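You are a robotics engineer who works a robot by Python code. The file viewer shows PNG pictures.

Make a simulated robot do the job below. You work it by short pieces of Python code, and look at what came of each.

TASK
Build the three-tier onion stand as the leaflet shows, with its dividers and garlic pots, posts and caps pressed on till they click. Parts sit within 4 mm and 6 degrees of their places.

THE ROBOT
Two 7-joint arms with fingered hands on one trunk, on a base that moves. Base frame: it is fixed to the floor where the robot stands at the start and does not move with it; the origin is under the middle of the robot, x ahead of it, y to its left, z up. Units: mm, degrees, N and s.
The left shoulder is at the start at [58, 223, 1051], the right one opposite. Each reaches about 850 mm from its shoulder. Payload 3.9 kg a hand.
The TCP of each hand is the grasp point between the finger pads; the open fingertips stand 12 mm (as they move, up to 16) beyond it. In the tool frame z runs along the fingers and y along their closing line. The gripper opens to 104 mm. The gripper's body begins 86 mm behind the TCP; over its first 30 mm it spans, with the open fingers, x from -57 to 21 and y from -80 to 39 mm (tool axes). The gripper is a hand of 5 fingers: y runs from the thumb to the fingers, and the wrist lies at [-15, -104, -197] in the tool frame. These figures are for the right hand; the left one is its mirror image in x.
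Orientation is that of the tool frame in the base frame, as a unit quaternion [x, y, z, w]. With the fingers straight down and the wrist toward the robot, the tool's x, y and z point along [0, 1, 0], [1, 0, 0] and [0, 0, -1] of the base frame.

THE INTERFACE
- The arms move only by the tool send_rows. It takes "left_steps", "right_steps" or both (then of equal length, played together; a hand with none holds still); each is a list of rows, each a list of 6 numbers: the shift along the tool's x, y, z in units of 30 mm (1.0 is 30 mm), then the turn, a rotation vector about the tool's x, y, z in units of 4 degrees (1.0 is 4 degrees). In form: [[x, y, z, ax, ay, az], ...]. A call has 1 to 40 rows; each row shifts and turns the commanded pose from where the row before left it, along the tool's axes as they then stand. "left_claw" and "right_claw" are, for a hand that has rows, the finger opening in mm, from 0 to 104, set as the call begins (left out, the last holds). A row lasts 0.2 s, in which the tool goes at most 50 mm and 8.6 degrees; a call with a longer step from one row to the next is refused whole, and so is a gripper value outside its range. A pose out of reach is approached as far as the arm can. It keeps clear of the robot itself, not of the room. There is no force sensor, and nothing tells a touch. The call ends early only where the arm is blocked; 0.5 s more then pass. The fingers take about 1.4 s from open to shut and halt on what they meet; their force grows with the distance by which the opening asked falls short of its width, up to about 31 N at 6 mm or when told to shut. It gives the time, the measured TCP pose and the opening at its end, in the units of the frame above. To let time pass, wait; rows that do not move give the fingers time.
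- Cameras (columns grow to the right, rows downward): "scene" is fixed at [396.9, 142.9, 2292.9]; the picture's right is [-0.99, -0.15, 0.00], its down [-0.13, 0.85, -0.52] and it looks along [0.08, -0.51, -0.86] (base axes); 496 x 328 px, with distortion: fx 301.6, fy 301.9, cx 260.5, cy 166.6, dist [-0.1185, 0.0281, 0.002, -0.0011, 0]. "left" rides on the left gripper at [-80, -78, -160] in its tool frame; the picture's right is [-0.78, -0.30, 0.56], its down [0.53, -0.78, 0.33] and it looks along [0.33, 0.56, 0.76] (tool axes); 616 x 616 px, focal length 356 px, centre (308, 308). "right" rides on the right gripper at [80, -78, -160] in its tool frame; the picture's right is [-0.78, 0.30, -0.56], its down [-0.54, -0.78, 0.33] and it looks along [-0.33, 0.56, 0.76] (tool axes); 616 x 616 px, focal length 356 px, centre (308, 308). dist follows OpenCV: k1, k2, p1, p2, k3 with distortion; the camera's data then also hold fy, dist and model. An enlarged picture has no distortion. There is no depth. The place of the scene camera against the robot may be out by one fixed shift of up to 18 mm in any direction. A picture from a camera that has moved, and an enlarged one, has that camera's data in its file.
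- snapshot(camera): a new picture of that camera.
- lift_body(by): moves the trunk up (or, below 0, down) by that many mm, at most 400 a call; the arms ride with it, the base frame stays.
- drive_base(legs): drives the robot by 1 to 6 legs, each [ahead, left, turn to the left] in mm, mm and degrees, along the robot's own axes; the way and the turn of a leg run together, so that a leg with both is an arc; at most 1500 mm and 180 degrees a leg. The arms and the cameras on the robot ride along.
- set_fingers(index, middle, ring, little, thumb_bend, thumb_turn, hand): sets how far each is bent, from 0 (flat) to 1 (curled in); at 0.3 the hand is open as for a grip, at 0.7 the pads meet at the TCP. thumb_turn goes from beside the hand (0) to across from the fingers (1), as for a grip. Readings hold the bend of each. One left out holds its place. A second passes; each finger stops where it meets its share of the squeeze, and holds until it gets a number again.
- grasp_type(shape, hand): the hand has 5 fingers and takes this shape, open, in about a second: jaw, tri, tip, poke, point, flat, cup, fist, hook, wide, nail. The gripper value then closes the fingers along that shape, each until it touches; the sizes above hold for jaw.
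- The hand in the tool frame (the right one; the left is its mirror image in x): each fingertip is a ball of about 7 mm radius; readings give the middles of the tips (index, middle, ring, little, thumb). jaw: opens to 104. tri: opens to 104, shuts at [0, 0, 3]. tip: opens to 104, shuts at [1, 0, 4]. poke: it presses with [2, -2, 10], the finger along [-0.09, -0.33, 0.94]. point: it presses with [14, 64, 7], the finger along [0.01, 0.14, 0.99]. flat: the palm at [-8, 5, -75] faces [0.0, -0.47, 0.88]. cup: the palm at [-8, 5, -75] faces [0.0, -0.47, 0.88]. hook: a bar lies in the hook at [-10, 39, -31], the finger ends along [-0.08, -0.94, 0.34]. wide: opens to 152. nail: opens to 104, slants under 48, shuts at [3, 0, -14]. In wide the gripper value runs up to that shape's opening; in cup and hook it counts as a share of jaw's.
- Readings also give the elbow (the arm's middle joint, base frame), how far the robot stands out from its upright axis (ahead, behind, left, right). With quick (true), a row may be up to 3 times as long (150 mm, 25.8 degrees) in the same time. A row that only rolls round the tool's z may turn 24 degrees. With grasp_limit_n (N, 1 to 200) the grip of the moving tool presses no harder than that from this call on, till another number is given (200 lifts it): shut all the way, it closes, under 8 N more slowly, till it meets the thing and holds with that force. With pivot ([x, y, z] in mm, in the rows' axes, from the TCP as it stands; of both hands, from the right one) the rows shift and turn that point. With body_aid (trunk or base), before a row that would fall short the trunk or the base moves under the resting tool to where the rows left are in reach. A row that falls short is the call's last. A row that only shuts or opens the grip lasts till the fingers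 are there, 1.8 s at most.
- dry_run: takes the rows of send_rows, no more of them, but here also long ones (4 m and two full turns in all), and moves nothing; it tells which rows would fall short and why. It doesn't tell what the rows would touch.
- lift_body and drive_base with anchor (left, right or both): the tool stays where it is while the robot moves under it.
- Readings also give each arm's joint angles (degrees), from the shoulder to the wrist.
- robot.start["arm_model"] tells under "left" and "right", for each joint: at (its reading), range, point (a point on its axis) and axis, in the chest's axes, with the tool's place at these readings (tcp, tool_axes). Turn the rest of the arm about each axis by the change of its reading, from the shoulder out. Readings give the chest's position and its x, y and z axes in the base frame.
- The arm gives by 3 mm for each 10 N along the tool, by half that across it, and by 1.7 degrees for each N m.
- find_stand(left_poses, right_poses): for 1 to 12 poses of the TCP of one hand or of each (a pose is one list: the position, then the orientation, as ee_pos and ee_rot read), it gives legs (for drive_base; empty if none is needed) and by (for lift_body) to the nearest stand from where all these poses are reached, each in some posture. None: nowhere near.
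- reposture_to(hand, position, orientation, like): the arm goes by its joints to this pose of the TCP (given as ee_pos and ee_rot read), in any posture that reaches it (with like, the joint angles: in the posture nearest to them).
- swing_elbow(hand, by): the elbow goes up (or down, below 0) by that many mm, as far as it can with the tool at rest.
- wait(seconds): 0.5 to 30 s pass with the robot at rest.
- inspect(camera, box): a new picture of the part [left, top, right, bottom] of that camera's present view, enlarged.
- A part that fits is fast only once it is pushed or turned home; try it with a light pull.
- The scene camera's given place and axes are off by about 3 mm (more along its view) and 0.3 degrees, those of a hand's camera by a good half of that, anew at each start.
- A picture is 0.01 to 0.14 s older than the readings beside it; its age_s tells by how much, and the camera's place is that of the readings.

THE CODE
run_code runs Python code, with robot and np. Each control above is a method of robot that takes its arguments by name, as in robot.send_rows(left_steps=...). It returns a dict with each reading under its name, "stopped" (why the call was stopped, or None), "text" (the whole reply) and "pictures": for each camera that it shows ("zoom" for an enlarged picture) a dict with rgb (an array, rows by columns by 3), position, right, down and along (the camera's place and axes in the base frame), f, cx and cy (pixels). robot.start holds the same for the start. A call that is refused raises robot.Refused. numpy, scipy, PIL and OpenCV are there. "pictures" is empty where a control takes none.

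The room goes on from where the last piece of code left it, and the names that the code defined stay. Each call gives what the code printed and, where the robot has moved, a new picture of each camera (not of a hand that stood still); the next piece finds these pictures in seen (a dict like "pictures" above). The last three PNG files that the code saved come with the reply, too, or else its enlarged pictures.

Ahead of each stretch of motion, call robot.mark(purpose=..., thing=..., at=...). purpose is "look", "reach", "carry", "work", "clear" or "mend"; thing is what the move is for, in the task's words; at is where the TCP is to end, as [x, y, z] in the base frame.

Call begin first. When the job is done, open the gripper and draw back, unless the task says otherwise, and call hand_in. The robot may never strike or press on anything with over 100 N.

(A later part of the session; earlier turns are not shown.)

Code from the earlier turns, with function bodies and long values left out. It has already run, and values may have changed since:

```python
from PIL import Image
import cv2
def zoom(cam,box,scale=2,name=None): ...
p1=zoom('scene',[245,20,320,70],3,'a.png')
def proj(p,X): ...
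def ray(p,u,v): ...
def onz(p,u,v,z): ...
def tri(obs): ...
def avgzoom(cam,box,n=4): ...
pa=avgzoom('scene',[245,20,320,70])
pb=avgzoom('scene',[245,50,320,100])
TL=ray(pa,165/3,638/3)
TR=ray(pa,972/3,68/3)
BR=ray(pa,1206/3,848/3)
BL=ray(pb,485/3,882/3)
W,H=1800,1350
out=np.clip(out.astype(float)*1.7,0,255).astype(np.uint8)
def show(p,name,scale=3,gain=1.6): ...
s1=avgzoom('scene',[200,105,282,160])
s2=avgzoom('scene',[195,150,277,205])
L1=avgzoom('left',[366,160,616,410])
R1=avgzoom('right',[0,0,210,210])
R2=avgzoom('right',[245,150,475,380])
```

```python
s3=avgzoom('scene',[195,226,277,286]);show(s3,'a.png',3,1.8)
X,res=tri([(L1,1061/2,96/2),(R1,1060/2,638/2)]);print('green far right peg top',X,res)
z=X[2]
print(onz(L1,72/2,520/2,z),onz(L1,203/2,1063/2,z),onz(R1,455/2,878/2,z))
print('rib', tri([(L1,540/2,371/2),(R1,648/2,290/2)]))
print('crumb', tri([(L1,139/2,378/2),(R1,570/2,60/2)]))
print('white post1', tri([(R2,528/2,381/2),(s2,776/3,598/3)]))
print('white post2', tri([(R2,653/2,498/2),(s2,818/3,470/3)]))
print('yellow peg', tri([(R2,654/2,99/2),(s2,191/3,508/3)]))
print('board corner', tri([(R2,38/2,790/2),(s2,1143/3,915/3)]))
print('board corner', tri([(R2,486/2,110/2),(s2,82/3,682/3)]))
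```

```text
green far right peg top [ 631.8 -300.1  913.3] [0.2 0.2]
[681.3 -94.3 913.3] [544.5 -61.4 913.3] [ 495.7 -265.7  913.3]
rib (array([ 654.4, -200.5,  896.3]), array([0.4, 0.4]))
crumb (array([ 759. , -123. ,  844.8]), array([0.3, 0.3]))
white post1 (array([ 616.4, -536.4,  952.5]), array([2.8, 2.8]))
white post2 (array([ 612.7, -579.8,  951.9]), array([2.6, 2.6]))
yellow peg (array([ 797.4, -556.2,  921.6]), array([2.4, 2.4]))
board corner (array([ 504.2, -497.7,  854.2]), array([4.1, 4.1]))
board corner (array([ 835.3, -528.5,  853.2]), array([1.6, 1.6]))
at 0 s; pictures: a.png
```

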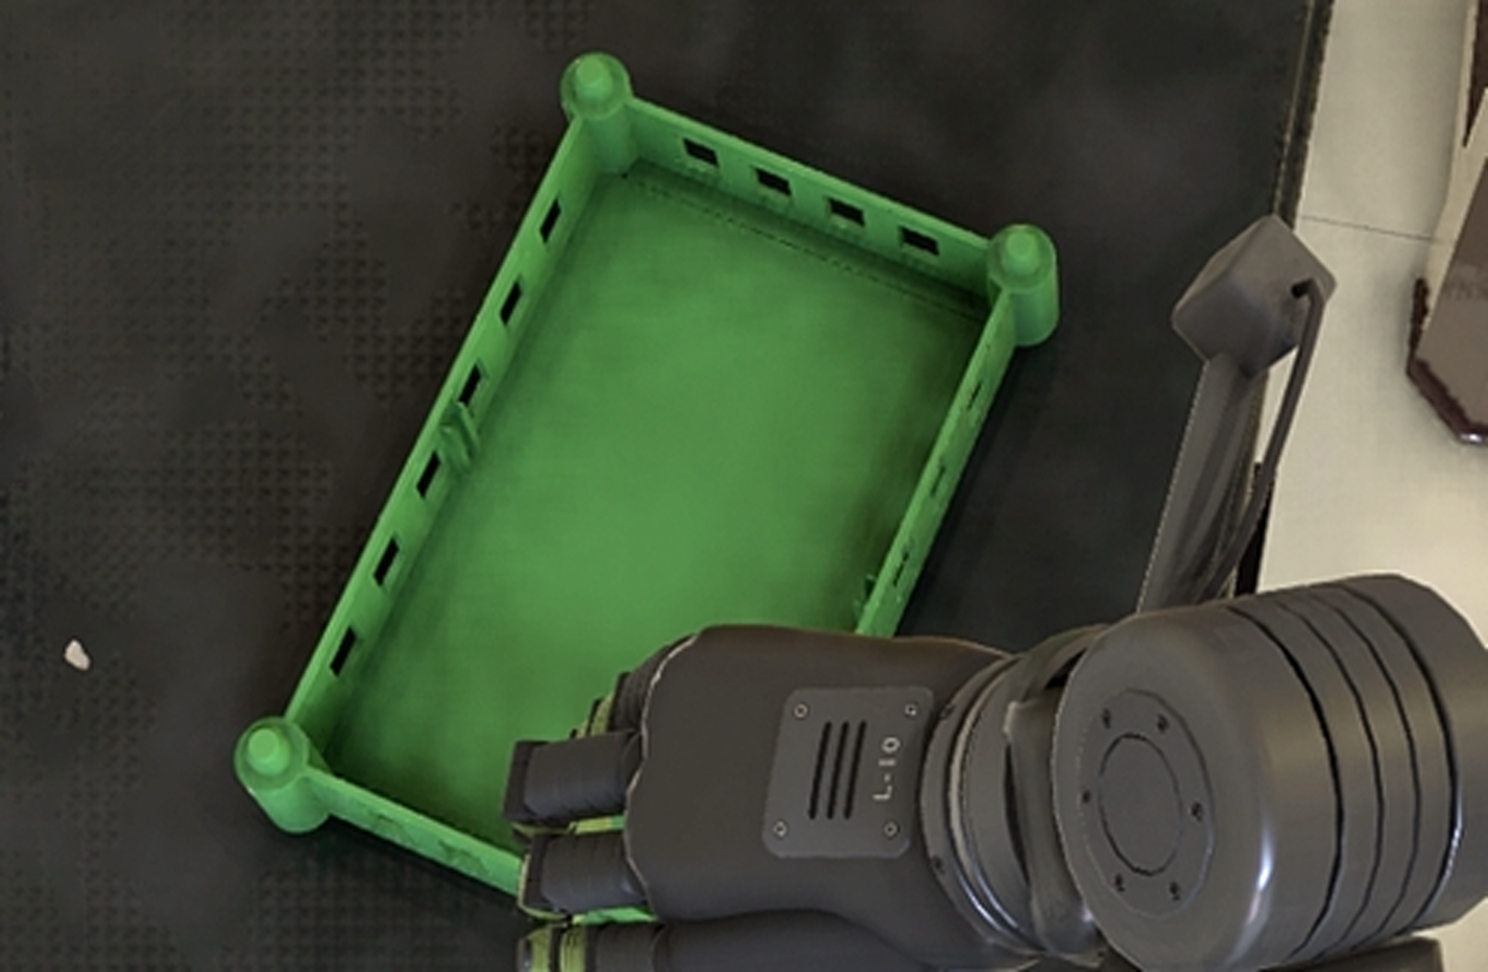

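```python
from scipy.optimize import least_squares
from scipy.spatial.transform import Rotation as Rot
CAL={'scene':np.zeros(6),'left':np.zeros(6),'right':np.zeros(6)}
def cc(p,cam,cal=None):
    """corrected camera; correction in camera axes (mm, deg)"""
    c=(CAL if cal is None else cal)[cam]
    Rm=np.stack([p['right'],p['down'],p['along']],1)
    U,_,Vt=np.linalg.svd(Rm);Rm=U@Vt
    R2_=Rm@Rot.from_rotvec(np.radians(c[3:6])).as_matrix()
    q=dict(p);q['position']=p['position']+Rm@c[:3];q['right'],q['down'],q['along']=R2_.T
    return q
for p,c in((s1,'scene'),(s2,'scene'),(s3,'scene'),(L1,'left'),(R1,'right'),(R2,'right')): p['cam']=c
OBS=[(L1,1061/2,96/2,'gFR'),(R1,1060/2,638/2,'gFR'),(s3,593/3,72/3,'gFR'),
(L1,72/2,520/2,'gFL'),(s3,266/3,745/3,'gFL'),(L1,203/2,1063/2,'gNL'),(R1,455/2,878/2,'gNR'),(s3,1022/3,244/3,'gNR'),
(L1,139/2,378/2,'crumb'),(R1,570/2,60/2,'crumb'),(s3,78/3,655/3,'crumb'),
(R2,528/2,381/2,'w1'),(s2,776/3,598/3,'w1'),(R2,653/2,498/2,'w2'),(s2,818/3,470/3,'w2'),
(R2,654/2,99/2,'yFL'),(s2,191/3,508/3,'yFL'),(R2,38/2,790/2,'bNL'),(s2,1143/3,915/3,'bNL'),(R2,486/2,110/2,'bFL'),(s2,82/3,682/3,'bFL'),
(R2,1088/2,535/2,'yFR'),(s1,321/3,732/3,'yFR'),(R2,1182/2,600/2,'oFL'),(s1,324/3,601/3,'oFL'),
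(R2,780/2,373/2,'p1a'),(s2,377/3,313/3,'p1a'),(R2,305/2,659/2,'d1a'),(s2,1028/3,733/3,'d1a')]
def traypts(x,y,yaw,z,a=70,b=105):
    c,s=np.cos(np.radians(yaw)),np.sin(np.radians(yaw))
    f=lambda u,v:np.array([x+c*u-s*v,y+s*u+c*v,z])
    return {'FL':f(a,b),'FR':f(a,-b),'NL':f(-a,b),'NR':f(-a,-b)}
names=sorted({o[3] for o in OBS if not o[3].startswith('g')})
def unpack(v):
    cal={'scene':v[0:6],'left':v[6:12],'right':v[12:18]}
    P={'g'+k:w for k,w in traypts(*v[18:24]).items()}
    for i,n in enumerate(names):P[n]=v[24+3*i:27+3*i]
    return cal,P
def resf(v):
    cal,P=unpack(v);r=[]
    for p,u,w,n in OBS: r+=list((proj(cc(p,p['cam'],cal),P[n])[0]-[u,w])/1.0)
    r+=list(v[0:6]/[10,10,10,.3,.3,.3])+list(v[6:12]/[1.2,1.2,1.7,.15,.15,.15])+list(v[12:18]/[1.2,1.2,1.7,.15,.15,.15])
    return np.array(r)
v0=np.r_[np.zeros(18),588,-180,-13.5,913,70,105,np.concatenate([tri([o[:3] for o in OBS if o[3]==n])[0] for n in names])]
sol=least_squares(resf,v0);cal,P=unpack(sol.x)
np.set_printoptions(precision=2)
print(cal,sol.x[18:24]);print(P);print(sol.fun[:2*len(OBS)].reshape(-1,2).T)
CAL.update({k:v.copy() for k,v in cal.items()})
S0=cc(robot.start['pictures']['scene'],'scene')
for n,(u,v,z) in dict(edge1=(272,240,845),edge2=(290,125,845),stoolfoot1=(280,252,0),stoolfoot2=(338,260,0),stooltop1=(290,222,450),stooltop2=(352,226,450),base=(287,325,200),cup=(168,240,950),corner=(293,107,845),wall=(150,240,845),wall2=(215,80,845)).items(): print(n,onz(S0,u,v,z))
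s4=avgzoom('scene',[250,150,430,328]);show(s4,'a.png',3,1.8)
```

```text
{'scene': array([-1.03,  3.74,  3.18, -0.11,  0.08,  0.33]), 'left': array([-0.11,  0.02,  0.34,  0.03,  0.  ,  0.13]), 'right': array([ 0.18,  0.14, -0.24,  0.16, -0.  , -0.14])} [ 587.31 -180.25  -13.72  915.07   70.07  105.24]
{'gFL': array([680.34, -94.63, 915.07]), 'gFR': array([ 630.4 , -299.11,  915.07]), 'gNL': array([544.21, -61.39, 915.07]), 'gNR': array([ 494.27, -265.86,  915.07]), 'bFL': array([ 832.49, -524.48,  855.68]), 'bNL': array([ 504.08, -494.19,  852.53]), 'crumb': array([ 756.16, -123.06,  847.7 ]), 'd1a': array([ 542.18, -524.5 ,  906.08]), 'oFL': array([ 786.6 , -810.63,  924.67]), 'p1a': array([ 760.53, -636.73,  903.42]), 'w1': array([ 614.47, -532.15,  953.99]), 'w2': array([ 610.11, -574.89,  954.34]), 'yFL': array([ 794.22, -551.64,  923.93]), 'yFR': array([ 776.36, -760.32,  924.97])}
[[ 0.18 -0.2  -0.52 -0.02  0.66 -0.38 -0.13 -0.55  0.24  0.09 -0.12  0.12 -0.02 -0.1   0.03  0.38 -0.06  0.94  0.34 -0.35  0.01 -0.07  0.04 -0.16  0.12 -0.08
   0.03 -0.39 -0.01]
 [ 0.37 -0.68 -0.31 -0.47 -0.09 -0.09  0.73 -0.37  0.13 -0.12  0.15  0.04  0.22 -0.04 -0.18  0.12  0.56  0.07  1.68 -0.09 -0.48 -0.04 -0.1  -0.11 -0.24 -0.03
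  -0.13 -0.08 -0.72]]
edge1 [ 409.34 -306.9   845.  ]
edge2 [  390.22 -1032.51   845.  ]
stoolfoot1 [ 343.71 -486.42    0.  ]
stoolfoot2 [-100.22 -484.37    0.  ]
stooltop1 [ 312.98 -564.58  450.  ]
stooltop2 [ -87.48 -591.86  450.  ]
base [249.49  27.36 200.  ]
cup [ 879.29 -202.19  950.  ]
corner [  384.63 -1182.04   845.  ]
wall [1007.14 -214.68  845.  ]
wall2 [  934.77 -1353.92   845.  ]
at 0 s; pictures: a.png
```

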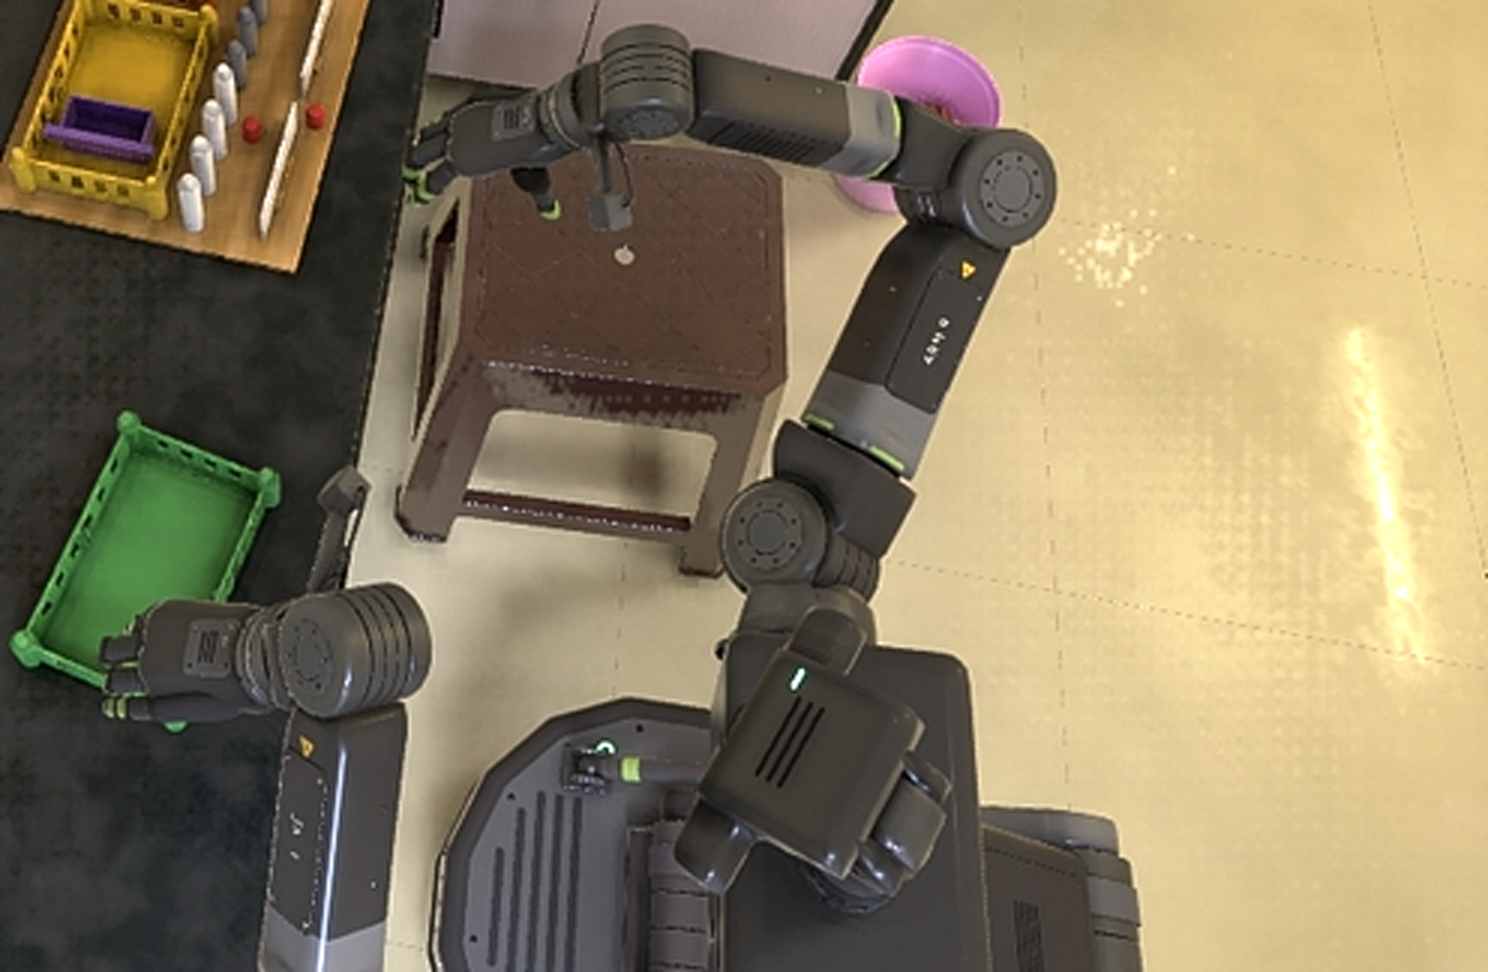

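```python
np.set_printoptions(precision=1)
C1=cc(s1,'scene');C2=cc(s2,'scene');C4=cc(s4,'scene');CR2=cc(R2,'right');CR1=cc(R1,'right');CL1=cc(L1,'left')
def o3(C,u,v,z,s=3):return onz(C,u/s,v/s,z)
def vert(C,top,bot,zb,s=3):
    B=o3(C,*bot,zb,s);zs=np.arange(zb,zb+150,.25)
    e=[np.linalg.norm(proj(C,[B[0],B[1],z])[0]-np.array(top)/s) for z in zs];return B,zs[np.argmin(e)]
for n,uv in dict(oFR=(517,110),oNR=(916,185),oFL=(324,601),oNL=(748,685),yFR=(321,732),yNR=(753,813)).items():print(n,o3(C1,*uv,924))
for n,uv in dict(yNL=(651,602),yFL=(191,508),yNR=(840,18)).items():print(n,o3(C2,*uv,924))
for n,uv in dict(w1=(776,598),w2=(818,470),w3=(857,345),w4=(897,222)).items():print(n,o3(C2,*uv,954))
print('w1 base',vert(C2,(776,598),(797,753),855))
print('g1 base',vert(C2,(938,141),(948,274),855))
print('g4 base',vert(C1,(956,603),(962,742),855))
for z in(935,940):
  print(o3(C2,938,141,z),[o3(C1,*uv,z) for uv in((850,937),(885,822),(923,711),(956,603))])
print('c1',vert(C2,(996,411),(996,450),855),'c2',vert(C2,(1214,366),(1213,404),855))
print('c3',vert(C1,(1042,553),(1042,592),855),'c4',vert(C1,(1163,422),(1163,463),855))
print('d1',vert(C2,(1028,733),(1033,801),855),o3(C2,1028,733,906),o3(C2,1141,341,906))
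print('d2',o3(C2,1168,246,906),o3(C1,1181,690,906))
print('d3',vert(C1,(1206,602),(1206,688),855),o3(C1,1206,602,906),o3(C1,1297,287,906))
print('pot1',[o3(C2,*uv,903.5) for uv in((377,313),(658,366))],[o3(C2,*uv,915) for uv in((288,412),(661,487),(279,441),(656,516))])
print('pot2',[o3(C1,*uv,903.5) for uv in((494,446),(749,492))],[o3(C1,*uv,915) for uv in((411,528),(752,591),(403,556),(746,619))])
print('base',o3(C4,620,700,250),o3(C4,432,950,250),o3(C4,1110,815,250),'stool',o3(C4,425,541,0),o3(C4,700,575,0))
# sizes
def dia(C,a,b,X,s):
    d=np.linalg.norm(X-C['position']);r1=ray(C,a[0]/s,a[1]/s);r2=ray(C,b[0]/s,b[1]/s);return d*np.linalg.norm(r1-r2)
print('peg',dia(CR1,(415,915),(501,920),P['gNR'],2),'corner',dia(CR1,(378,935),(526,945),P['gNR']-[0,0,14],2))
print('post',dia(C2,(743,630),(817,630),P['w1']-[0,0,14],3),'cap',dia(C2,(963,432),(1029,432),np.array([570,-640,875]),3))
for nm,uv in dict(shoulder=(452,938),foot=(436,1128)).items():
    zs=np.arange(830,920,.25);e=[np.linalg.norm(proj(CR1,[*P['gNR'][:2],z])[0]-np.array(uv)/2) for z in zs];print(nm,zs[np.argmin(e)],min(e))
for nm,uv in dict(shoulder=(497,405),foot=(312,558)).items():
    zs=np.arange(830,960,.25);e=[np.linalg.norm(proj(CR2,[*P['w1'][:2],z])[0]-np.array(uv)/2) for z in zs];print(nm,zs[np.argmin(e)],min(e))
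R3=avgzoom('right',[335,185,405,265]);R3['cam']='right';show(R3,'b.png',2,1.8)
s5=avgzoom('scene',[205,160,245,187]);s5['cam']='scene';show(s5,'c.png',3,1.8)
```

```text
oFR [  767.  -1021.8   924. ]
oNR [  627.5 -1008.5   924. ]
oFL [ 786.8 -810.8  924. ]
oNL [ 646.9 -797.9  924. ]
yFR [ 776.6 -760.8  924. ]
yNR [ 636.7 -750.1  924. ]
yNL [ 655.  -541.1  924. ]
yFL [ 794.3 -552.2  924. ]
yNR [ 636.9 -749.5  924. ]
w1 [ 614.5 -532.3  954. ]
w2 [ 610.2 -574.9  954. ]
w3 [ 606.4 -617.6  954. ]
w4 [ 602.1 -660.8  954. ]
w1 base (array([ 614.8, -532. ,  855. ]), np.float64(954.5))
g1 base (array([ 598. , -703.8,  855. ]), np.float64(932.75))
g4 base (array([ 585.5, -833.1,  855. ]), np.float64(932.25))
[ 597.7 -702.4  935. ] [array([ 597.5, -702.4,  935. ]), array([ 593.8, -745.5,  935. ]), array([ 588.9, -788.4,  935. ]), array([ 585.3, -831.1,  935. ])]
[ 596.9 -699.3  940. ] [array([ 596.7, -699.2,  940. ]), array([ 593.1, -742.2,  940. ]), array([ 588.2, -784.9,  940. ]), array([ 584.6, -827.5,  940. ])]
c1 (array([ 572.7, -643.2,  855. ]), np.float64(879.25)) c2 (array([ 508.6, -669.1,  855. ]), np.float64(878.5))
c3 (array([ 568.5, -897.4,  855. ]), np.float64(876.75)) c4 (array([ 535.8, -957.2,  855. ]), np.float64(877.5))
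d1 (array([ 542.3, -526.5,  855. ]), np.float64(900.75)) [ 542.1 -523.9  906. ] [ 529.2 -658.7  906. ]
d2 [ 526.1 -693.2  906. ] [ 512.6 -828.3  906. ]
d3 (array([ 508.7, -866.2,  855. ]), np.float64(903.0)) [ 509.3 -864.   906. ] [ 496.5 -998.1  906. ]
pot1 [array([ 760.5, -636.6,  903.5]), array([ 672.4, -630.5,  903.5])] [array([ 776.1, -592.7,  915. ]), array([ 661.2, -583.6,  915. ]), array([ 776.5, -582.6,  915. ]), array([ 660.8, -573.8,  915. ])]
pot2 [array([ 750.9, -895.2,  903.5]), array([ 664.1, -888.5,  903.5])] [array([ 767.9, -849.8,  915. ]), array([ 653.8, -840.8,  915. ]), array([ 768. , -838.4,  915. ]), array([ 653.8, -829.6,  915. ])]
base [  62.6 -246.5  250. ] [265.9  57.7 250. ] [-523.8 -200.8  250. ] stool [ 313.9 -474.4    0. ] [ -86.4 -483.2    0. ]
peg 11.84756262670028 corner 20.865996093819472
post 21.074489488853175 cap 20.170574567076784
shoulder 900.5 1.374051768680632
foot 846.25 2.2388225931332815
shoulder 942.0 0.6845069056019846
foot 858.0 0.269388949565844
at 0 s; pictures: b.png, c.png
```

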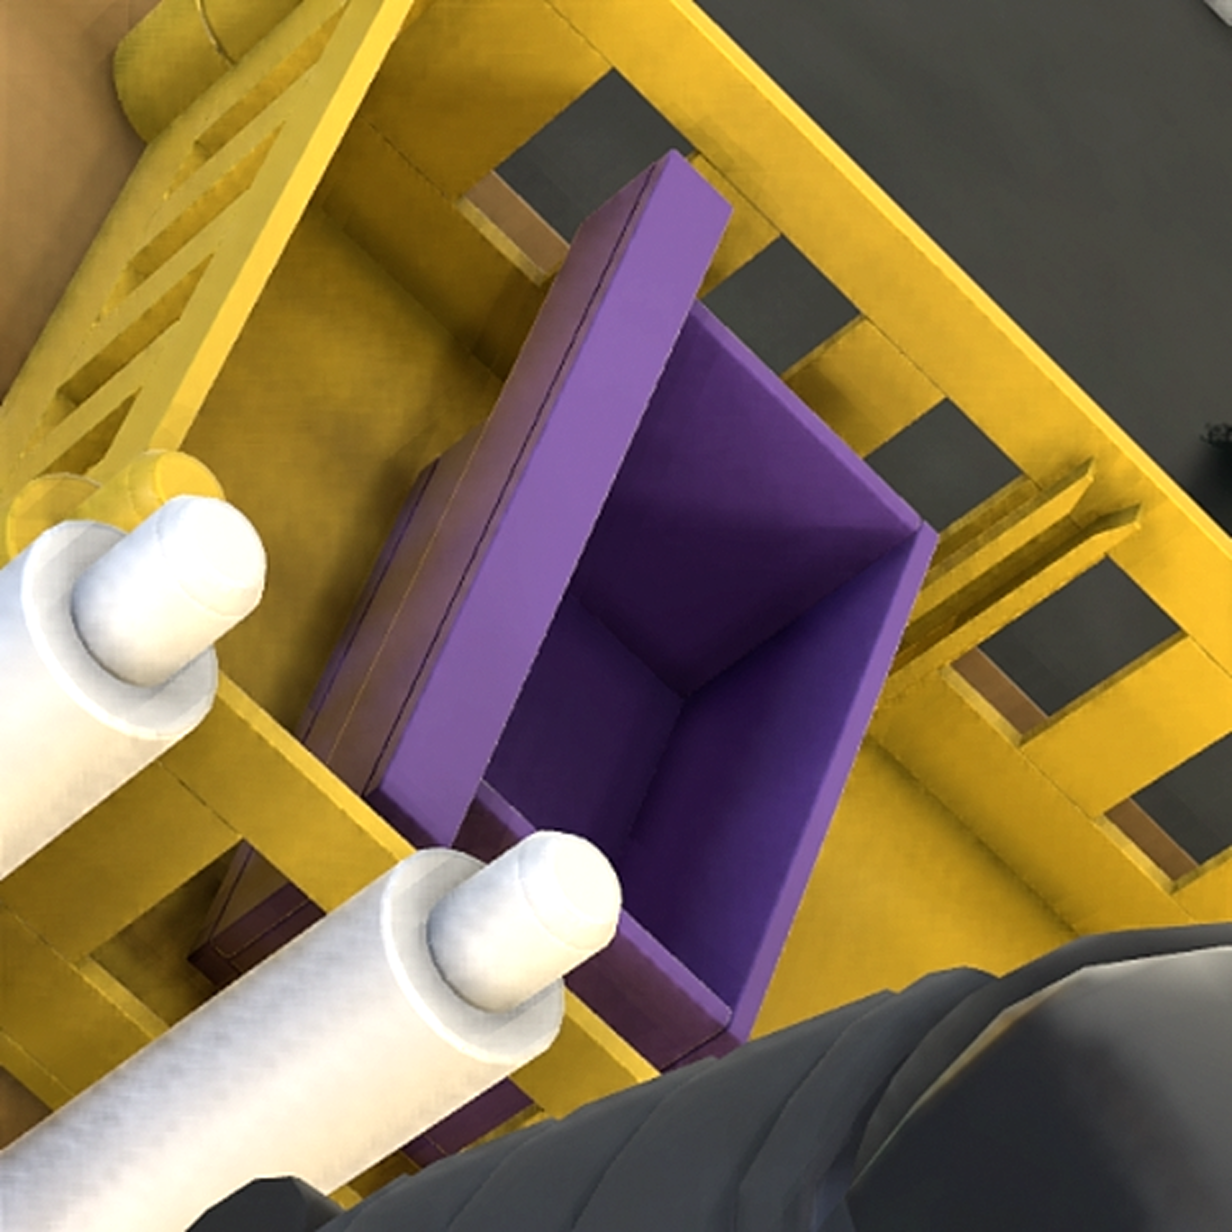

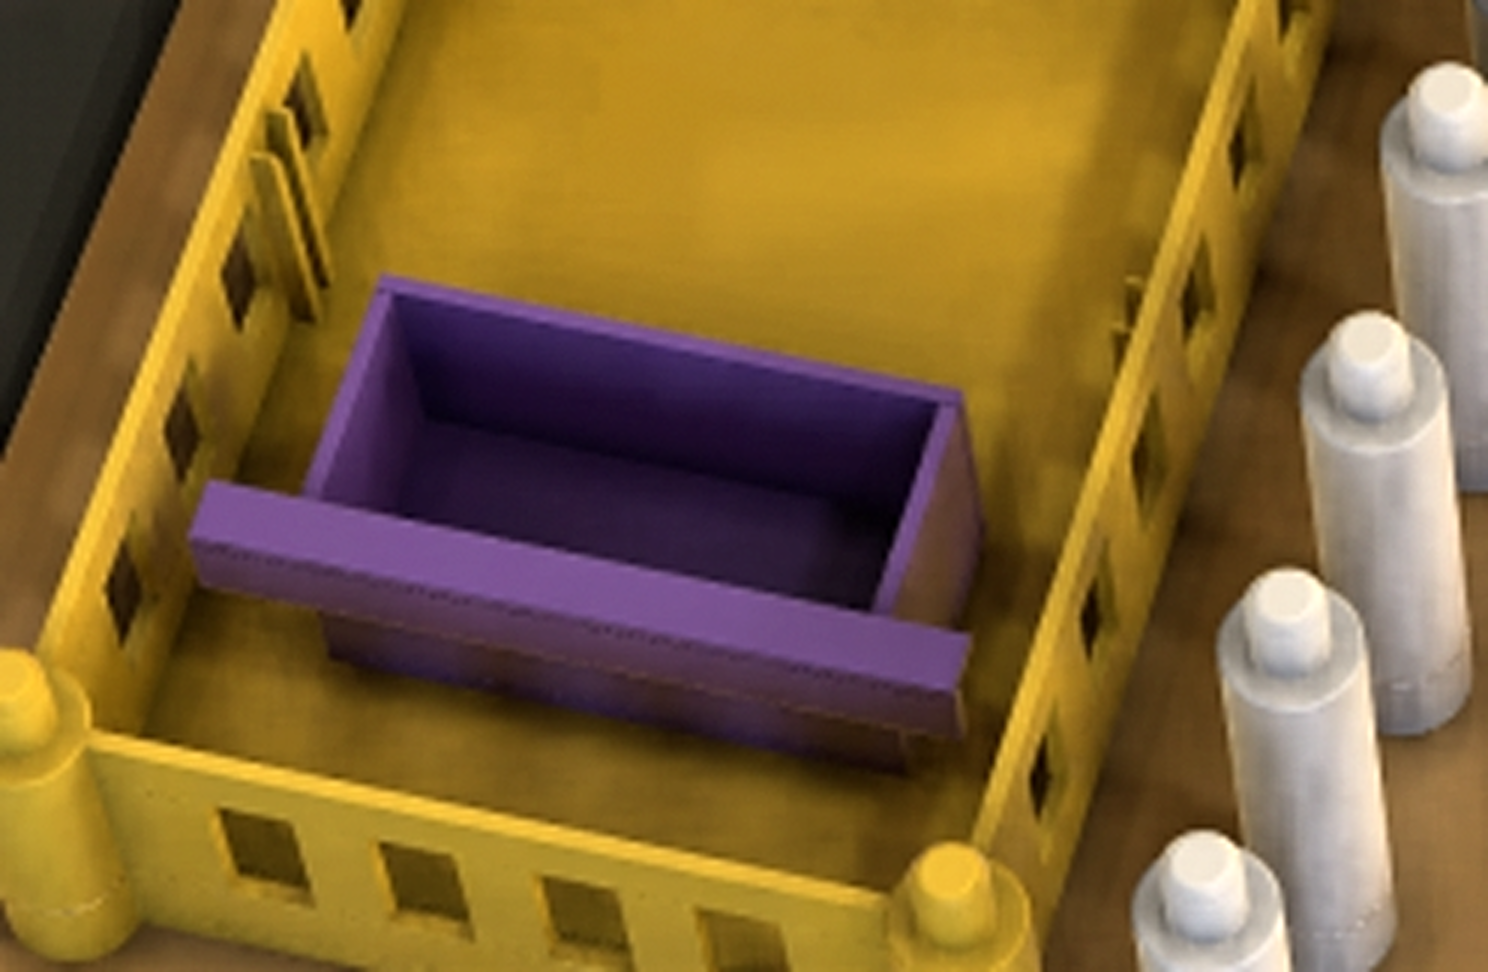

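```python
R0=cc(robot.start['pictures']['right'],'right');L0=cc(robot.start['pictures']['left'],'left')
for uv in((0,355),(130,413),(250,470)):print('cab bottom',[onz(R0,*uv,z) for z in(0,100)])
print('edge',onz(R0,100,287,846),onz(R0,300,410,846),onz(L0,400,520,846))
print('stool foot',onz(R0,88,460,0),onz(R0,110,441,0))
print('red thing',onz(L0,236,333,860),onz(S0,175,326,860), 'cup',onz(L0,400,170,846),onz(L0,452,120,846))
AM=robot.start['arm_model']
def fk(side,q):
    m=AM[side];T=np.array(m['tcp'],float);Rm=np.array(m['tool_axes'],float).T
    el=np.array(m['point'][3],float)
    for i in range(6,-1,-1):
        ax=np.array(m['axis'][i],float);ax/=np.linalg.norm(ax);p=np.array(m['point'][i],float)
        Ri=Rot.from_rotvec(ax*np.radians(q[i]-m['at'][i])).as_matrix()
        T=p+Ri@(T-p);Rm=Ri@Rm
        if i<3: el=p+Ri@(el-p)
    return T,Rm,el
def Rt(psi,tilt=0,lean=0):
    """tool y heading psi; tilt>0: fingers point toward tool +y heading; lean about tool y"""
    c,s=np.cos(np.radians(psi)),np.sin(np.radians(psi))
    R_=np.array([[-s,c,0],[c,s,0],[0,0,-1.]]).T
    return R_@Rot.from_euler('x',-tilt,degrees=True).as_matrix()@Rot.from_euler('y',lean,degrees=True).as_matrix()
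def Q(R_):return list(Rot.from_matrix(R_).as_quat())
def ik(side,pos,R_,chest,axes,q0=None,n=6):
    A=np.array(axes).T;pl=A.T@(np.array(pos)-chest);Rl=A.T@R_
    rg=np.array(AM[side]['range']);best=[]
    rng=np.random.default_rng(0)
    for k in range(n):
        q=np.array(AM[side]['at'] if q0 is None else q0,float) if k==0 else rng.uniform(rg[:,0],rg[:,1])
        q=np.clip(q,rg[:,0]+1,rg[:,1]-1)
        def f(q):
            T,Rm,_=fk(side,q);mid=rg.mean(1);hw=(rg[:,1]-rg[:,0])/2
            return np.r_[T-pl,Rot.from_matrix(Rm@Rl.T).as_rotvec()*300,((q-mid)/hw)**3*1.0]
        s=least_squares(f,q,bounds=(rg[:,0],rg[:,1]),max_nfev=60)
        best.append((s.cost,np.linalg.norm(s.fun[:6]),s.x,chest+A@fk(side,s.x)[2]))
    best.sort(key=lambda t:t[0]);return best[0][1:]
ch=np.array([119.,-183,1056]);ax=robot.start['chest axes']
tests=dict(d1=((536,-591,893),Rt(-5)),d1p=((587,-180,890),Rt(76)),FL=((680,-95,976),Rt(30)),NR=((494,-266,976),Rt(10)),ow=((637,-903,890),Rt(-5,15)),d3=((503,-931,893),Rt(-5)),c4=((536,-957,870),Rt(-40)),d3p=((587,-180,1210),Rt(76)),capFL=((680,-95,1200),Rt(30)),capNR=((494,-266,1200),Rt(10)),owp=((519,-164,1170),Rt(-14,15)))
for k,(p,R_) in tests.items():print(k,*ik('right',p,R_,ch,ax,n=3))
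print(robot.find_stand(right_poses=[list(p)+Q(R_) for p,R_ in tests.values()])['text'])
```

```text
cab bottom [array([ 445.5, -144. ,    0. ]), array([ 430.3, -164.8,  100. ])]
cab bottom [array([ 451.5, -514.9,    0. ]), array([ 435.8, -505.9,  100. ])]
cab bottom [array([ 448.6, -959.6,    0. ]), array([ 433.1, -914.8,  100. ])]
edge [ 415.3 -346.5  846. ] [ 405.7 -617.1  846. ] [428.9  35.2 846. ]
stool foot [ 297.3 -484.5    0. ] [ 361.3 -508.1    0. ]
red thing [774.5 188.2 860. ] [773.7 142.7 860. ] cup [ 859.1 -184.6  846. ] [ 875.4 -283.8  846. ]
d1 0.001950373577862894 [ 28.  101.3 -17.4 122.9  75.7 -55.8  42.4] [ 157.3 -726.  1111.3]
d1p 0.0028377744606319835 [ 92.4  30.1 -73.8  99.9  90.9 -66.7  -8.1] [ 449.1 -551.4 1018.7]
FL 54.285967231339626 [ 146.9   -5.9 -147.    75.    -9.    28.9  172. ] [ 390.2 -359.1 1277.5]
NR 0.007211361494217905 [-34.1 141.9  70.2 133.5  85.6 -68.8  86.8] [ 348.5 -591.  1240.2]
ow 0.009532191114035027 [ 64.   72.6 -27.7  44.6  91.7 -57.6 -37.2] [ 254.9 -713.4 1002. ]
d3 0.007054584219121743 [ 26.8  88.9  -5.3  50.9 103.1 -68.2 -37.1] [ 179.1 -731.1 1047.9]
c4 0.0004409779444347067 [ 58.4  84.9 -38.3  55.8  75.1 -60.3  10.1] [ 199.4 -728.7 1034.3]
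d3p 0.012285369778363336 [143.5  16.9 -96.9  61.2 -38.8  81.1 155.9] [ 389.2 -479.9 1269.9]
capFL 18.716505516984945 [ 138.5  -23.   147.     2.  -127.6  -89.    -2.7] [ 406.2 -285.5 1229.3]
capNR 0.008293526498090854 [-16.6 146.8  79.4 100.8 115.6 -85.1  57.5] [ 286.5 -566.6 1304. ]
owp 0.0035452366065978854 [ 153.1   10.5  -90.    99.2   92.  -101.    97.4] [ 351.7 -443.6 1311.8]
legs: None
by: None
at 0 s; pictures: scene
```

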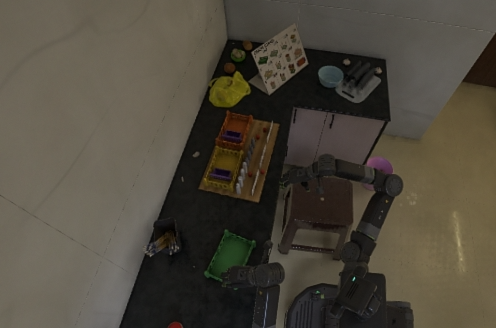

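```python
def fkJ(side,q):
    m=AM[side];Rc=np.eye(3);tc=np.zeros(3);axs=[];pts=[]
    for i in range(7):
        a=np.array(m['axis'][i],float);a/=np.linalg.norm(a);p=np.array(m['point'][i],float)
        aw=Rc@a;pw=Rc@p+tc;axs.append(aw);pts.append(pw)
        Ri=cv2.Rodrigues(aw*np.radians(q[i]-m['at'][i]))[0];Rc=Ri@Rc;tc=pw+Ri@(tc-pw)
    T=Rc@np.array(m['tcp'])+tc;Rm=Rc@np.array(m['tool_axes']).T
    J=np.array([np.r_[np.cross(a,T-p),300*a] for a,p in zip(axs,pts)]).T*np.pi/180
    return T,Rm,J,pts
def track(side,q,pos,R_,chest,axes,it=80):
    A=np.array(axes).T;pl=A.T@(np.array(pos)-chest);Rl=A.T@R_
    rg=np.array(AM[side]['range']);mid=rg.mean(1);hw=(rg[:,1]-rg[:,0])/2;q=np.array(q,float)
    for k in range(it):
        T,Rm,J,pts=fkJ(side,q);e=np.r_[pl-T,300*Rot.from_matrix(Rl@Rm.T).as_rotvec()]
        n=np.linalg.norm(e);ee=e*min(1,40/max(n,1e-6))
        Jp=J.T@np.linalg.inv(J@J.T+0.05*np.eye(6));g=-((q-mid)/hw)**5*(6 if k<it-8 else 0)
        q=np.clip(q+np.clip(Jp@ee+(np.eye(7)-Jp@J)@g,-8,8),rg[:,0],rg[:,1])
    return round(n,1),q.round(),(chest+A@pts[3]).round()
qR=AM['right']['at'];qL=AM['left']['at']
for dz in(0,200):
  print('trunk',dz);c_=ch+[0,0,dz]
  for k,(p,R_) in tests.items():print(k,*track('right',qR,p,R_,c_,ax))
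  for psi in(-14,0,15,30,45,60,76):print('FL',psi,[track('right',qR,(680,-95,z),Rt(psi),c_,ax)[0] for z in(976,1030,1100,1170,1210)])
camoffL=np.array([-80,-78,-160.])
RL=Rt(-85,25);pL=np.array([520,240,1110])-RL@camoffL;print(pL,track('left',qL,pL,RL,ch,ax))
print(robot.find_stand(right_poses=[[637,-903,890]+Q(Rt(-5,15)),[503,-931,893]+Q(Rt(-5)),[680,-95,976]+Q(Rt(30))])['text'])
print(robot.find_stand(right_poses=[[680,-95,1200]+Q(Rt(30))])['text'])
```

```text
trunk 0
d1 0.0 [ 33.  99. -20. 123.  75. -58.  42.] [ 158. -728. 1098.]
d1p 30.9 [-61. 147.  71. 100. 115. -42. -15.] [ 428. -566. 1141.]
FL 217.4 [-52. 147.  72.  88.  90. -54.  51.] [ 412. -566. 1179.]
NR 0.0 [-31. 143.  67. 134.  86. -66.  87.] [ 342. -587. 1250.]
ow 0.0 [ 64.  73. -28.  45.  92. -57. -37.] [ 255. -714. 1003.]
d3 0.0 [ 64.  90. -45.  51. 105. -67. -37.] [ 178. -731. 1053.]
c4 0.0 [ 52.  84. -30.  56.  73. -61.  10.] [ 201. -728. 1029.]
d3p 130.4 [-40. 147.  89.  66. 135. -82. -20.] [ 374. -565. 1236.]
capFL 280.2 [-38. 147.  82.  64. 111. -73.  31.] [ 370. -565. 1241.]
capNR 0.0 [-16. 147.  78. 101. 116. -84.  57.] [ 283. -566. 1306.]
owp 167.3 [-18. 147.  80. 105.  99. -91. 100.] [ 292. -565. 1302.]
FL -14 [np.float64(298.5), np.float64(299.4), np.float64(309.4), np.float64(329.9), np.float64(346.6)]
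FL 0 [np.float64(268.5), np.float64(270.4), np.float64(281.8), np.float64(304.0), np.float64(321.7)]
FL 15 [np.float64(239.6), np.float64(242.9), np.float64(256.4), np.float64(280.9), np.float64(299.9)]
FL 30 [np.float64(217.4), np.float64(222.2), np.float64(238.0), np.float64(265.1), np.float64(285.7)]
FL 45 [np.float64(204.5), np.float64(210.9), np.float64(229.1), np.float64(258.9), np.float64(281.1)]
FL 60 [np.float64(202.4), np.float64(210.6), np.float64(231.3), np.float64(263.7), np.float64(287.2)]
FL 76 [np.float64(213.2), np.float64(223.3), np.float64(246.2), np.float64(280.4), np.float64(304.9)]
trunk 200
d1 0.0 [ 41.  85. -60. 115.  39. -41.  59.] [ 189. -729. 1217.]
d1p 0.0 [ 58.  24. -61.  93.  66. -64. -23.] [ 392. -523. 1053.]
FL 255.7 [-66. 147.  59.  93.  60. -42.  76.] [ 435. -568. 1311.]
NR 7.8 [-65. 147.  56. 137.  40. -71. 110.] [ 434. -568. 1315.]
ow 0.0 [ 57.  56. -22.  16. 105. -47. -71.] [ 309. -671. 1136.]
d3 0.0 [ 35.  78. -42.  40. 127. -46. -57.] [ 206. -721. 1184.]
c4 0.0 [ 48.  74. -57.  41.  92. -32.   5.] [ 233. -714. 1173.]
d3p 36.2 [-52. 147.  80.  93. 124. -56. -16.] [ 411. -565. 1382.]
capFL 218.8 [-51. 147.  74.  86.  93. -56.  49.] [ 408. -566. 1387.]
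capNR 0.0 [-29. 142.  69. 131.  91. -67.  83.] [ 331. -589. 1458.]
owp 197.1 [-41. 147.  76. 127.  77. -94. 132.] [ 380. -566. 1429.]
FL -14 [np.float64(345.8), np.float64(324.7), np.float64(307.0), np.float64(298.8), np.float64(298.4)]
FL 0 [np.float64(312.9), np.float64(291.9), np.float64(275.5), np.float64(268.6), np.float64(269.0)]
FL 15 [np.float64(280.8), np.float64(259.8), np.float64(244.9), np.float64(239.6), np.float64(241.0)]
FL 30 [np.float64(255.7), np.float64(234.6), np.float64(220.9), np.float64(217.3), np.float64(219.7)]
FL 45 [np.float64(240.4), np.float64(219.0), np.float64(206.5), np.float64(204.2), np.float64(207.7)]
FL 60 [np.float64(236.4), np.float64(214.2), np.float64(202.4), np.float64(201.9), np.float64(206.8)]
FL 76 [np.float64(245.5), np.float64(223.0), np.float64(210.4), np.float64(212.5), np.float64(218.8)]
[611.8 109.2 998. ] (np.float64(0.0), array([ 76.,  54., -33.,  76., 124., -95., -57.]), array([347., 302., 984.]))
legs: None
by: None
legs: [[150.0, 0.0, 0.0]]
by: 100.0
at 0 s; pictures: scene
```

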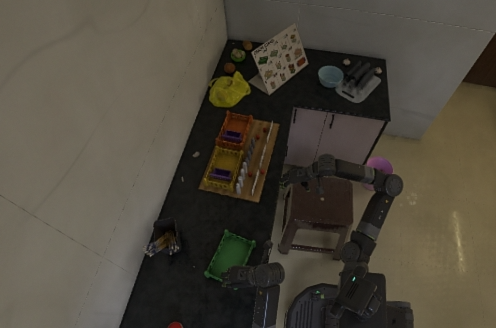

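```python
qg=[75,35,-55,90,80,-65,0]
for dz in(0,100,200):
  print('trunk',dz);c_=ch+[0,0,dz]
  for k,(p,R_) in tests.items():print(k,*track('right',qg,p,R_,c_,ax))
  for psi in(-14,0,15,30,45,60,76):print('FL',psi,[float(track('right',qg,(680,-95,z),Rt(psi),c_,ax)[0]) for z in(976,1030,1100,1170,1210)])
for k,(p,R_) in tests.items():print(k,robot.find_stand(right_poses=[list(p)+Q(R_)])['text'].replace('\n',' '))
```

```text
trunk 0
d1 0.0 [ 64.  94. -47. 123.  73. -65.  40.] [ 160. -731. 1065.]
d1p 0.0 [ 88.  29. -68. 100.  87. -71.  -8.] [ 449. -545.  997.]
FL 0.0 [107.   8. -77.  77.  70. -76.  41.] [ 482. -429. 1095.]
NR 0.0 [123.  41. -86. 134.  80. -88.  84.] [ 397. -601. 1157.]
ow 0.0 [ 65.  73. -30.  45.  93. -57. -37.] [ 254. -714. 1005.]
d3 0.0 [ 61.  90. -42.  51. 105. -67. -37.] [ 178. -731. 1053.]
c4 0.0 [ 62.  85. -43.  56.  76. -60.  10.] [ 199. -729. 1037.]
d3p 0.0 [127.  14. -63.  61. 112. -95. -14.] [ 439. -466. 1207.]
capFL 0.0 [132.  -7. -71.  37.  86. -89.  18.] [ 428. -345. 1227.]
capNR 0.0 [ 146.   33.  -78.  101.  104. -100.   63.] [ 352. -566. 1259.]
owp 0.0 [ 152.   11.  -89.   99.   91. -102.   97.] [ 355. -444. 1309.]
FL -14 [0.0, 0.0, 0.0, 0.0, 39.7]
FL 0 [0.0, 0.0, 0.0, 0.0, 0.0]
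FL 15 [0.0, 0.0, 0.0, 0.0, 0.0]
FL 30 [0.0, 0.0, 0.0, 0.0, 0.0]
FL 45 [0.0, 0.0, 0.0, 0.0, 0.0]
FL 60 [0.0, 0.0, 0.0, 0.0, 4.3]
FL 76 [0.0, 0.0, 0.0, 3.2, 40.7]
trunk 100
d1 0.0 [ 50.  93. -53. 122.  57. -50.  49.] [ 167. -732. 1157.]
d1p 0.0 [ 75.  29. -68.  99.  77. -66. -13.] [ 430. -545. 1033.]
FL 0.0 [ 93.   9. -77.  82.  58. -73.  43.] [ 483. -436. 1120.]
NR 0.0 [105.  40. -89. 139.  58. -89.  89.] [ 419. -601. 1174.]
ow 0.0 [ 51.  68. -24.  40. 100. -48. -47.] [ 257. -704. 1064.]
d3 0.0 [ 49.  89. -52.  50. 124. -51. -46.] [ 181. -731. 1141.]
c4 0.0 [ 51.  83. -49.  53.  84. -44.  12.] [ 204. -727. 1117.]
d3p 0.0 [115.  22. -65.  81. 108. -86.  -9.] [ 455. -508. 1242.]
capFL 0.0 [121.   3. -75.  62.  82. -82.  32.] [ 462. -402. 1274.]
capNR 0.0 [137.  38. -80. 118.  97. -93.  73.] [ 370. -590. 1317.]
owp 0.0 [146.  10. -95. 113.  86. -98. 112.] [ 385. -440. 1384.]
FL -14 [0.0, 0.0, 0.0, 0.0, 0.0]
FL 0 [0.0, 0.0, 0.0, 0.0, 0.0]
FL 15 [0.0, 0.0, 0.0, 0.0, 0.0]
FL 30 [0.0, 0.0, 0.0, 0.0, 0.0]
FL 45 [0.0, 0.0, 0.0, 0.0, 0.0]
FL 60 [0.0, 0.0, 0.0, 0.0, 0.0]
FL 76 [0.0, 0.0, 0.0, 0.0, 0.0]
trunk 200
d1 0.0 [ 36.  85. -55. 115.  39. -41.  58.] [ 188. -729. 1215.]
d1p 0.0 [ 63.  27. -69.  93.  70. -59. -20.] [ 404. -534. 1077.]
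FL 0.0 [ 80.   8. -76.  80.  45. -68.  41.] [ 467. -432. 1144.]
NR 0.0 [ 75.  40. -83. 137.  33. -92.  81.] [ 397. -600. 1142.]
ow 0.0 [ 56.  55. -15.  16.  98. -47. -70.] [ 310. -670. 1133.]
d3 0.0 [ 28.  76. -27.  40. 117. -49. -54.] [ 203. -719. 1171.]
c4 0.0 [ 44.  73. -48.  41.  87. -34.   5.] [ 231. -712. 1165.]
d3p 0.0 [103.  26. -66.  93. 100. -78.  -7.] [ 459. -532. 1277.]
capFL 0.0 [110.   7. -77.  75.  73. -77.  39.] [ 479. -426. 1312.]
capNR 0.0 [126.  40. -85. 131.  84. -88.  82.] [ 391. -601. 1370.]
owp 0.0 [ 137.    6. -102.  121.   76.  -96.  126.] [ 422. -419. 1444.]
FL -14 [0.0, 0.0, 0.0, 0.0, 0.0]
FL 0 [0.0, 0.0, 0.0, 0.0, 0.0]
FL 15 [0.0, 0.0, 0.0, 0.0, 0.0]
FL 30 [0.0, 0.0, 0.0, 0.0, 0.0]
FL 45 [0.0, 0.0, 0.0, 0.0, 0.0]
FL 60 [0.0, 0.0, 0.0, 0.0, 0.0]
FL 76 [0.0, 0.0, 0.0, 0.0, 0.0]
d1 legs: [[75.0, 0.0, 0.0]] by: 0.0
d1p legs: [] by: -100.0
FL legs: [[75.0, 0.0, 0.0]] by: 0.0
NR legs: [] by: 0.0
ow legs: [[150.0, -150.0, 0.0]] by: -100.0
d3 legs: [[150.0, -150.0, 0.0]] by: 0.0
c4 legs: [[150.0, -150.0, 0.0]] by: 0.0
d3p legs: [[150.0, 0.0, 0.0]] by: 100.0
capFL legs: [[150.0, 0.0, 0.0]] by: 100.0
capNR legs: [] by: 0.0
owp legs: [] by: 0.0
at 0 s; pictures: scene
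```

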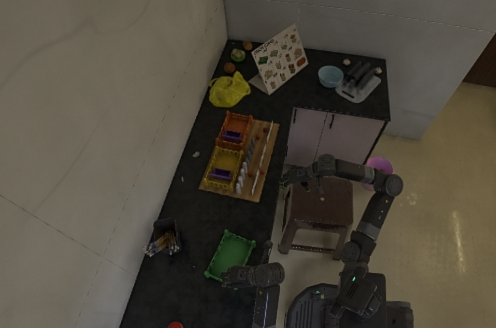

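```python
robot.mark(purpose='reach',thing='first divider',at=[452,-647,1082])
r=robot.drive_base(legs=[[117,-165,0]])
print(r['text'])
ST=r
```

```text
time: 2.3
left_ee_pos: [617.7, -228.0, 1121.5]
left_ee_rot: [0.707, 0.707, 0.0, -0.001]
left_grip_width: 103.5
left_shape: jaw
left_bend: [0.3, 0.3, 0.3, 0.3, 0.3, 0.97]
left_fingertips: [[-6.0, 57.8, 3.5], [10.9, 59.9, 4.2], [27.7, 60.4, 0.1], [43.0, 57.2, -19.2], [0.2, -59.4, 2.1]]
left_joint angles: [115.5, -0.3, -58.0, 80.2, 61.0, -115.3, 67.7]
left_elbow: [483.0, 39.6, 1151.1]
right_ee_pos: [450.9, -648.3, 1082.3]
right_ee_rot: [0.707, 0.707, 0.0, -0.001]
right_grip_width: 103.5
right_shape: jaw
right_bend: [0.3, 0.3, 0.3, 0.3, 0.3, 0.97]
right_fingertips: [[6.6, 57.4, 2.6], [-10.9, 59.0, 3.8], [-28.0, 59.0, 0.2], [-43.9, 57.3, -19.5], [-0.1, -59.4, 2.2]]
right_joint angles: [58.5, 121.3, -23.2, 109.7, 117.0, -72.4, 5.7]
right_elbow: [65.0, -670.2, 1172.7]
trunk travel left (down, up): [-175.0, 216.0]
robot x, y, heading: [118.1, -167.4, -0.2]
stands out: [576.0, 424.0, 285.0, 577.0]
chest position: [137.7, -168.0, 1055.5]
chest axes: [[0.986, -0.0011, -0.167], [0.0015, 1.0, 0.002], [0.167, -0.0023, 0.986]]
at 2 s; pictures: scene, right, left
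```

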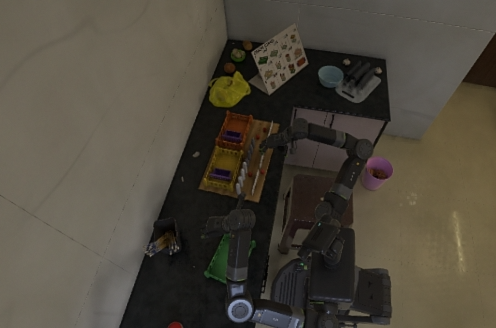

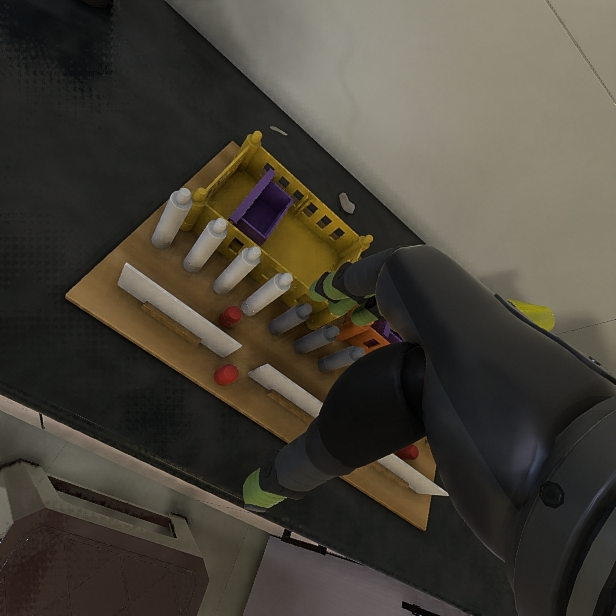

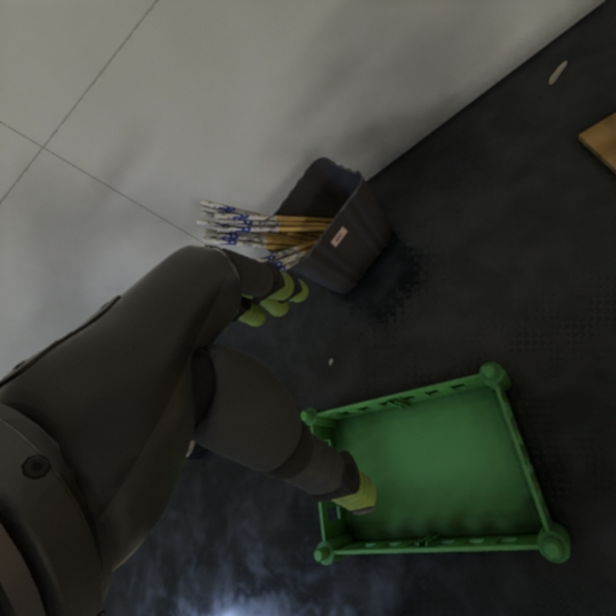

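```python
def Z(cam,box,name=None,scale=2,gain=1.4,n=2):
    p=avgzoom(cam,box,n);p['cam']=cam
    if name: show(p,name,scale,gain)
    return p
R4=Z('right',[100,120,310,330],'a.png');R5=Z('right',[200,215,390,405],'b.png');L2=Z('left',[290,310,580,600],'c.png')
```

```text
at 2 s; pictures: a.png, b.png, c.png
```

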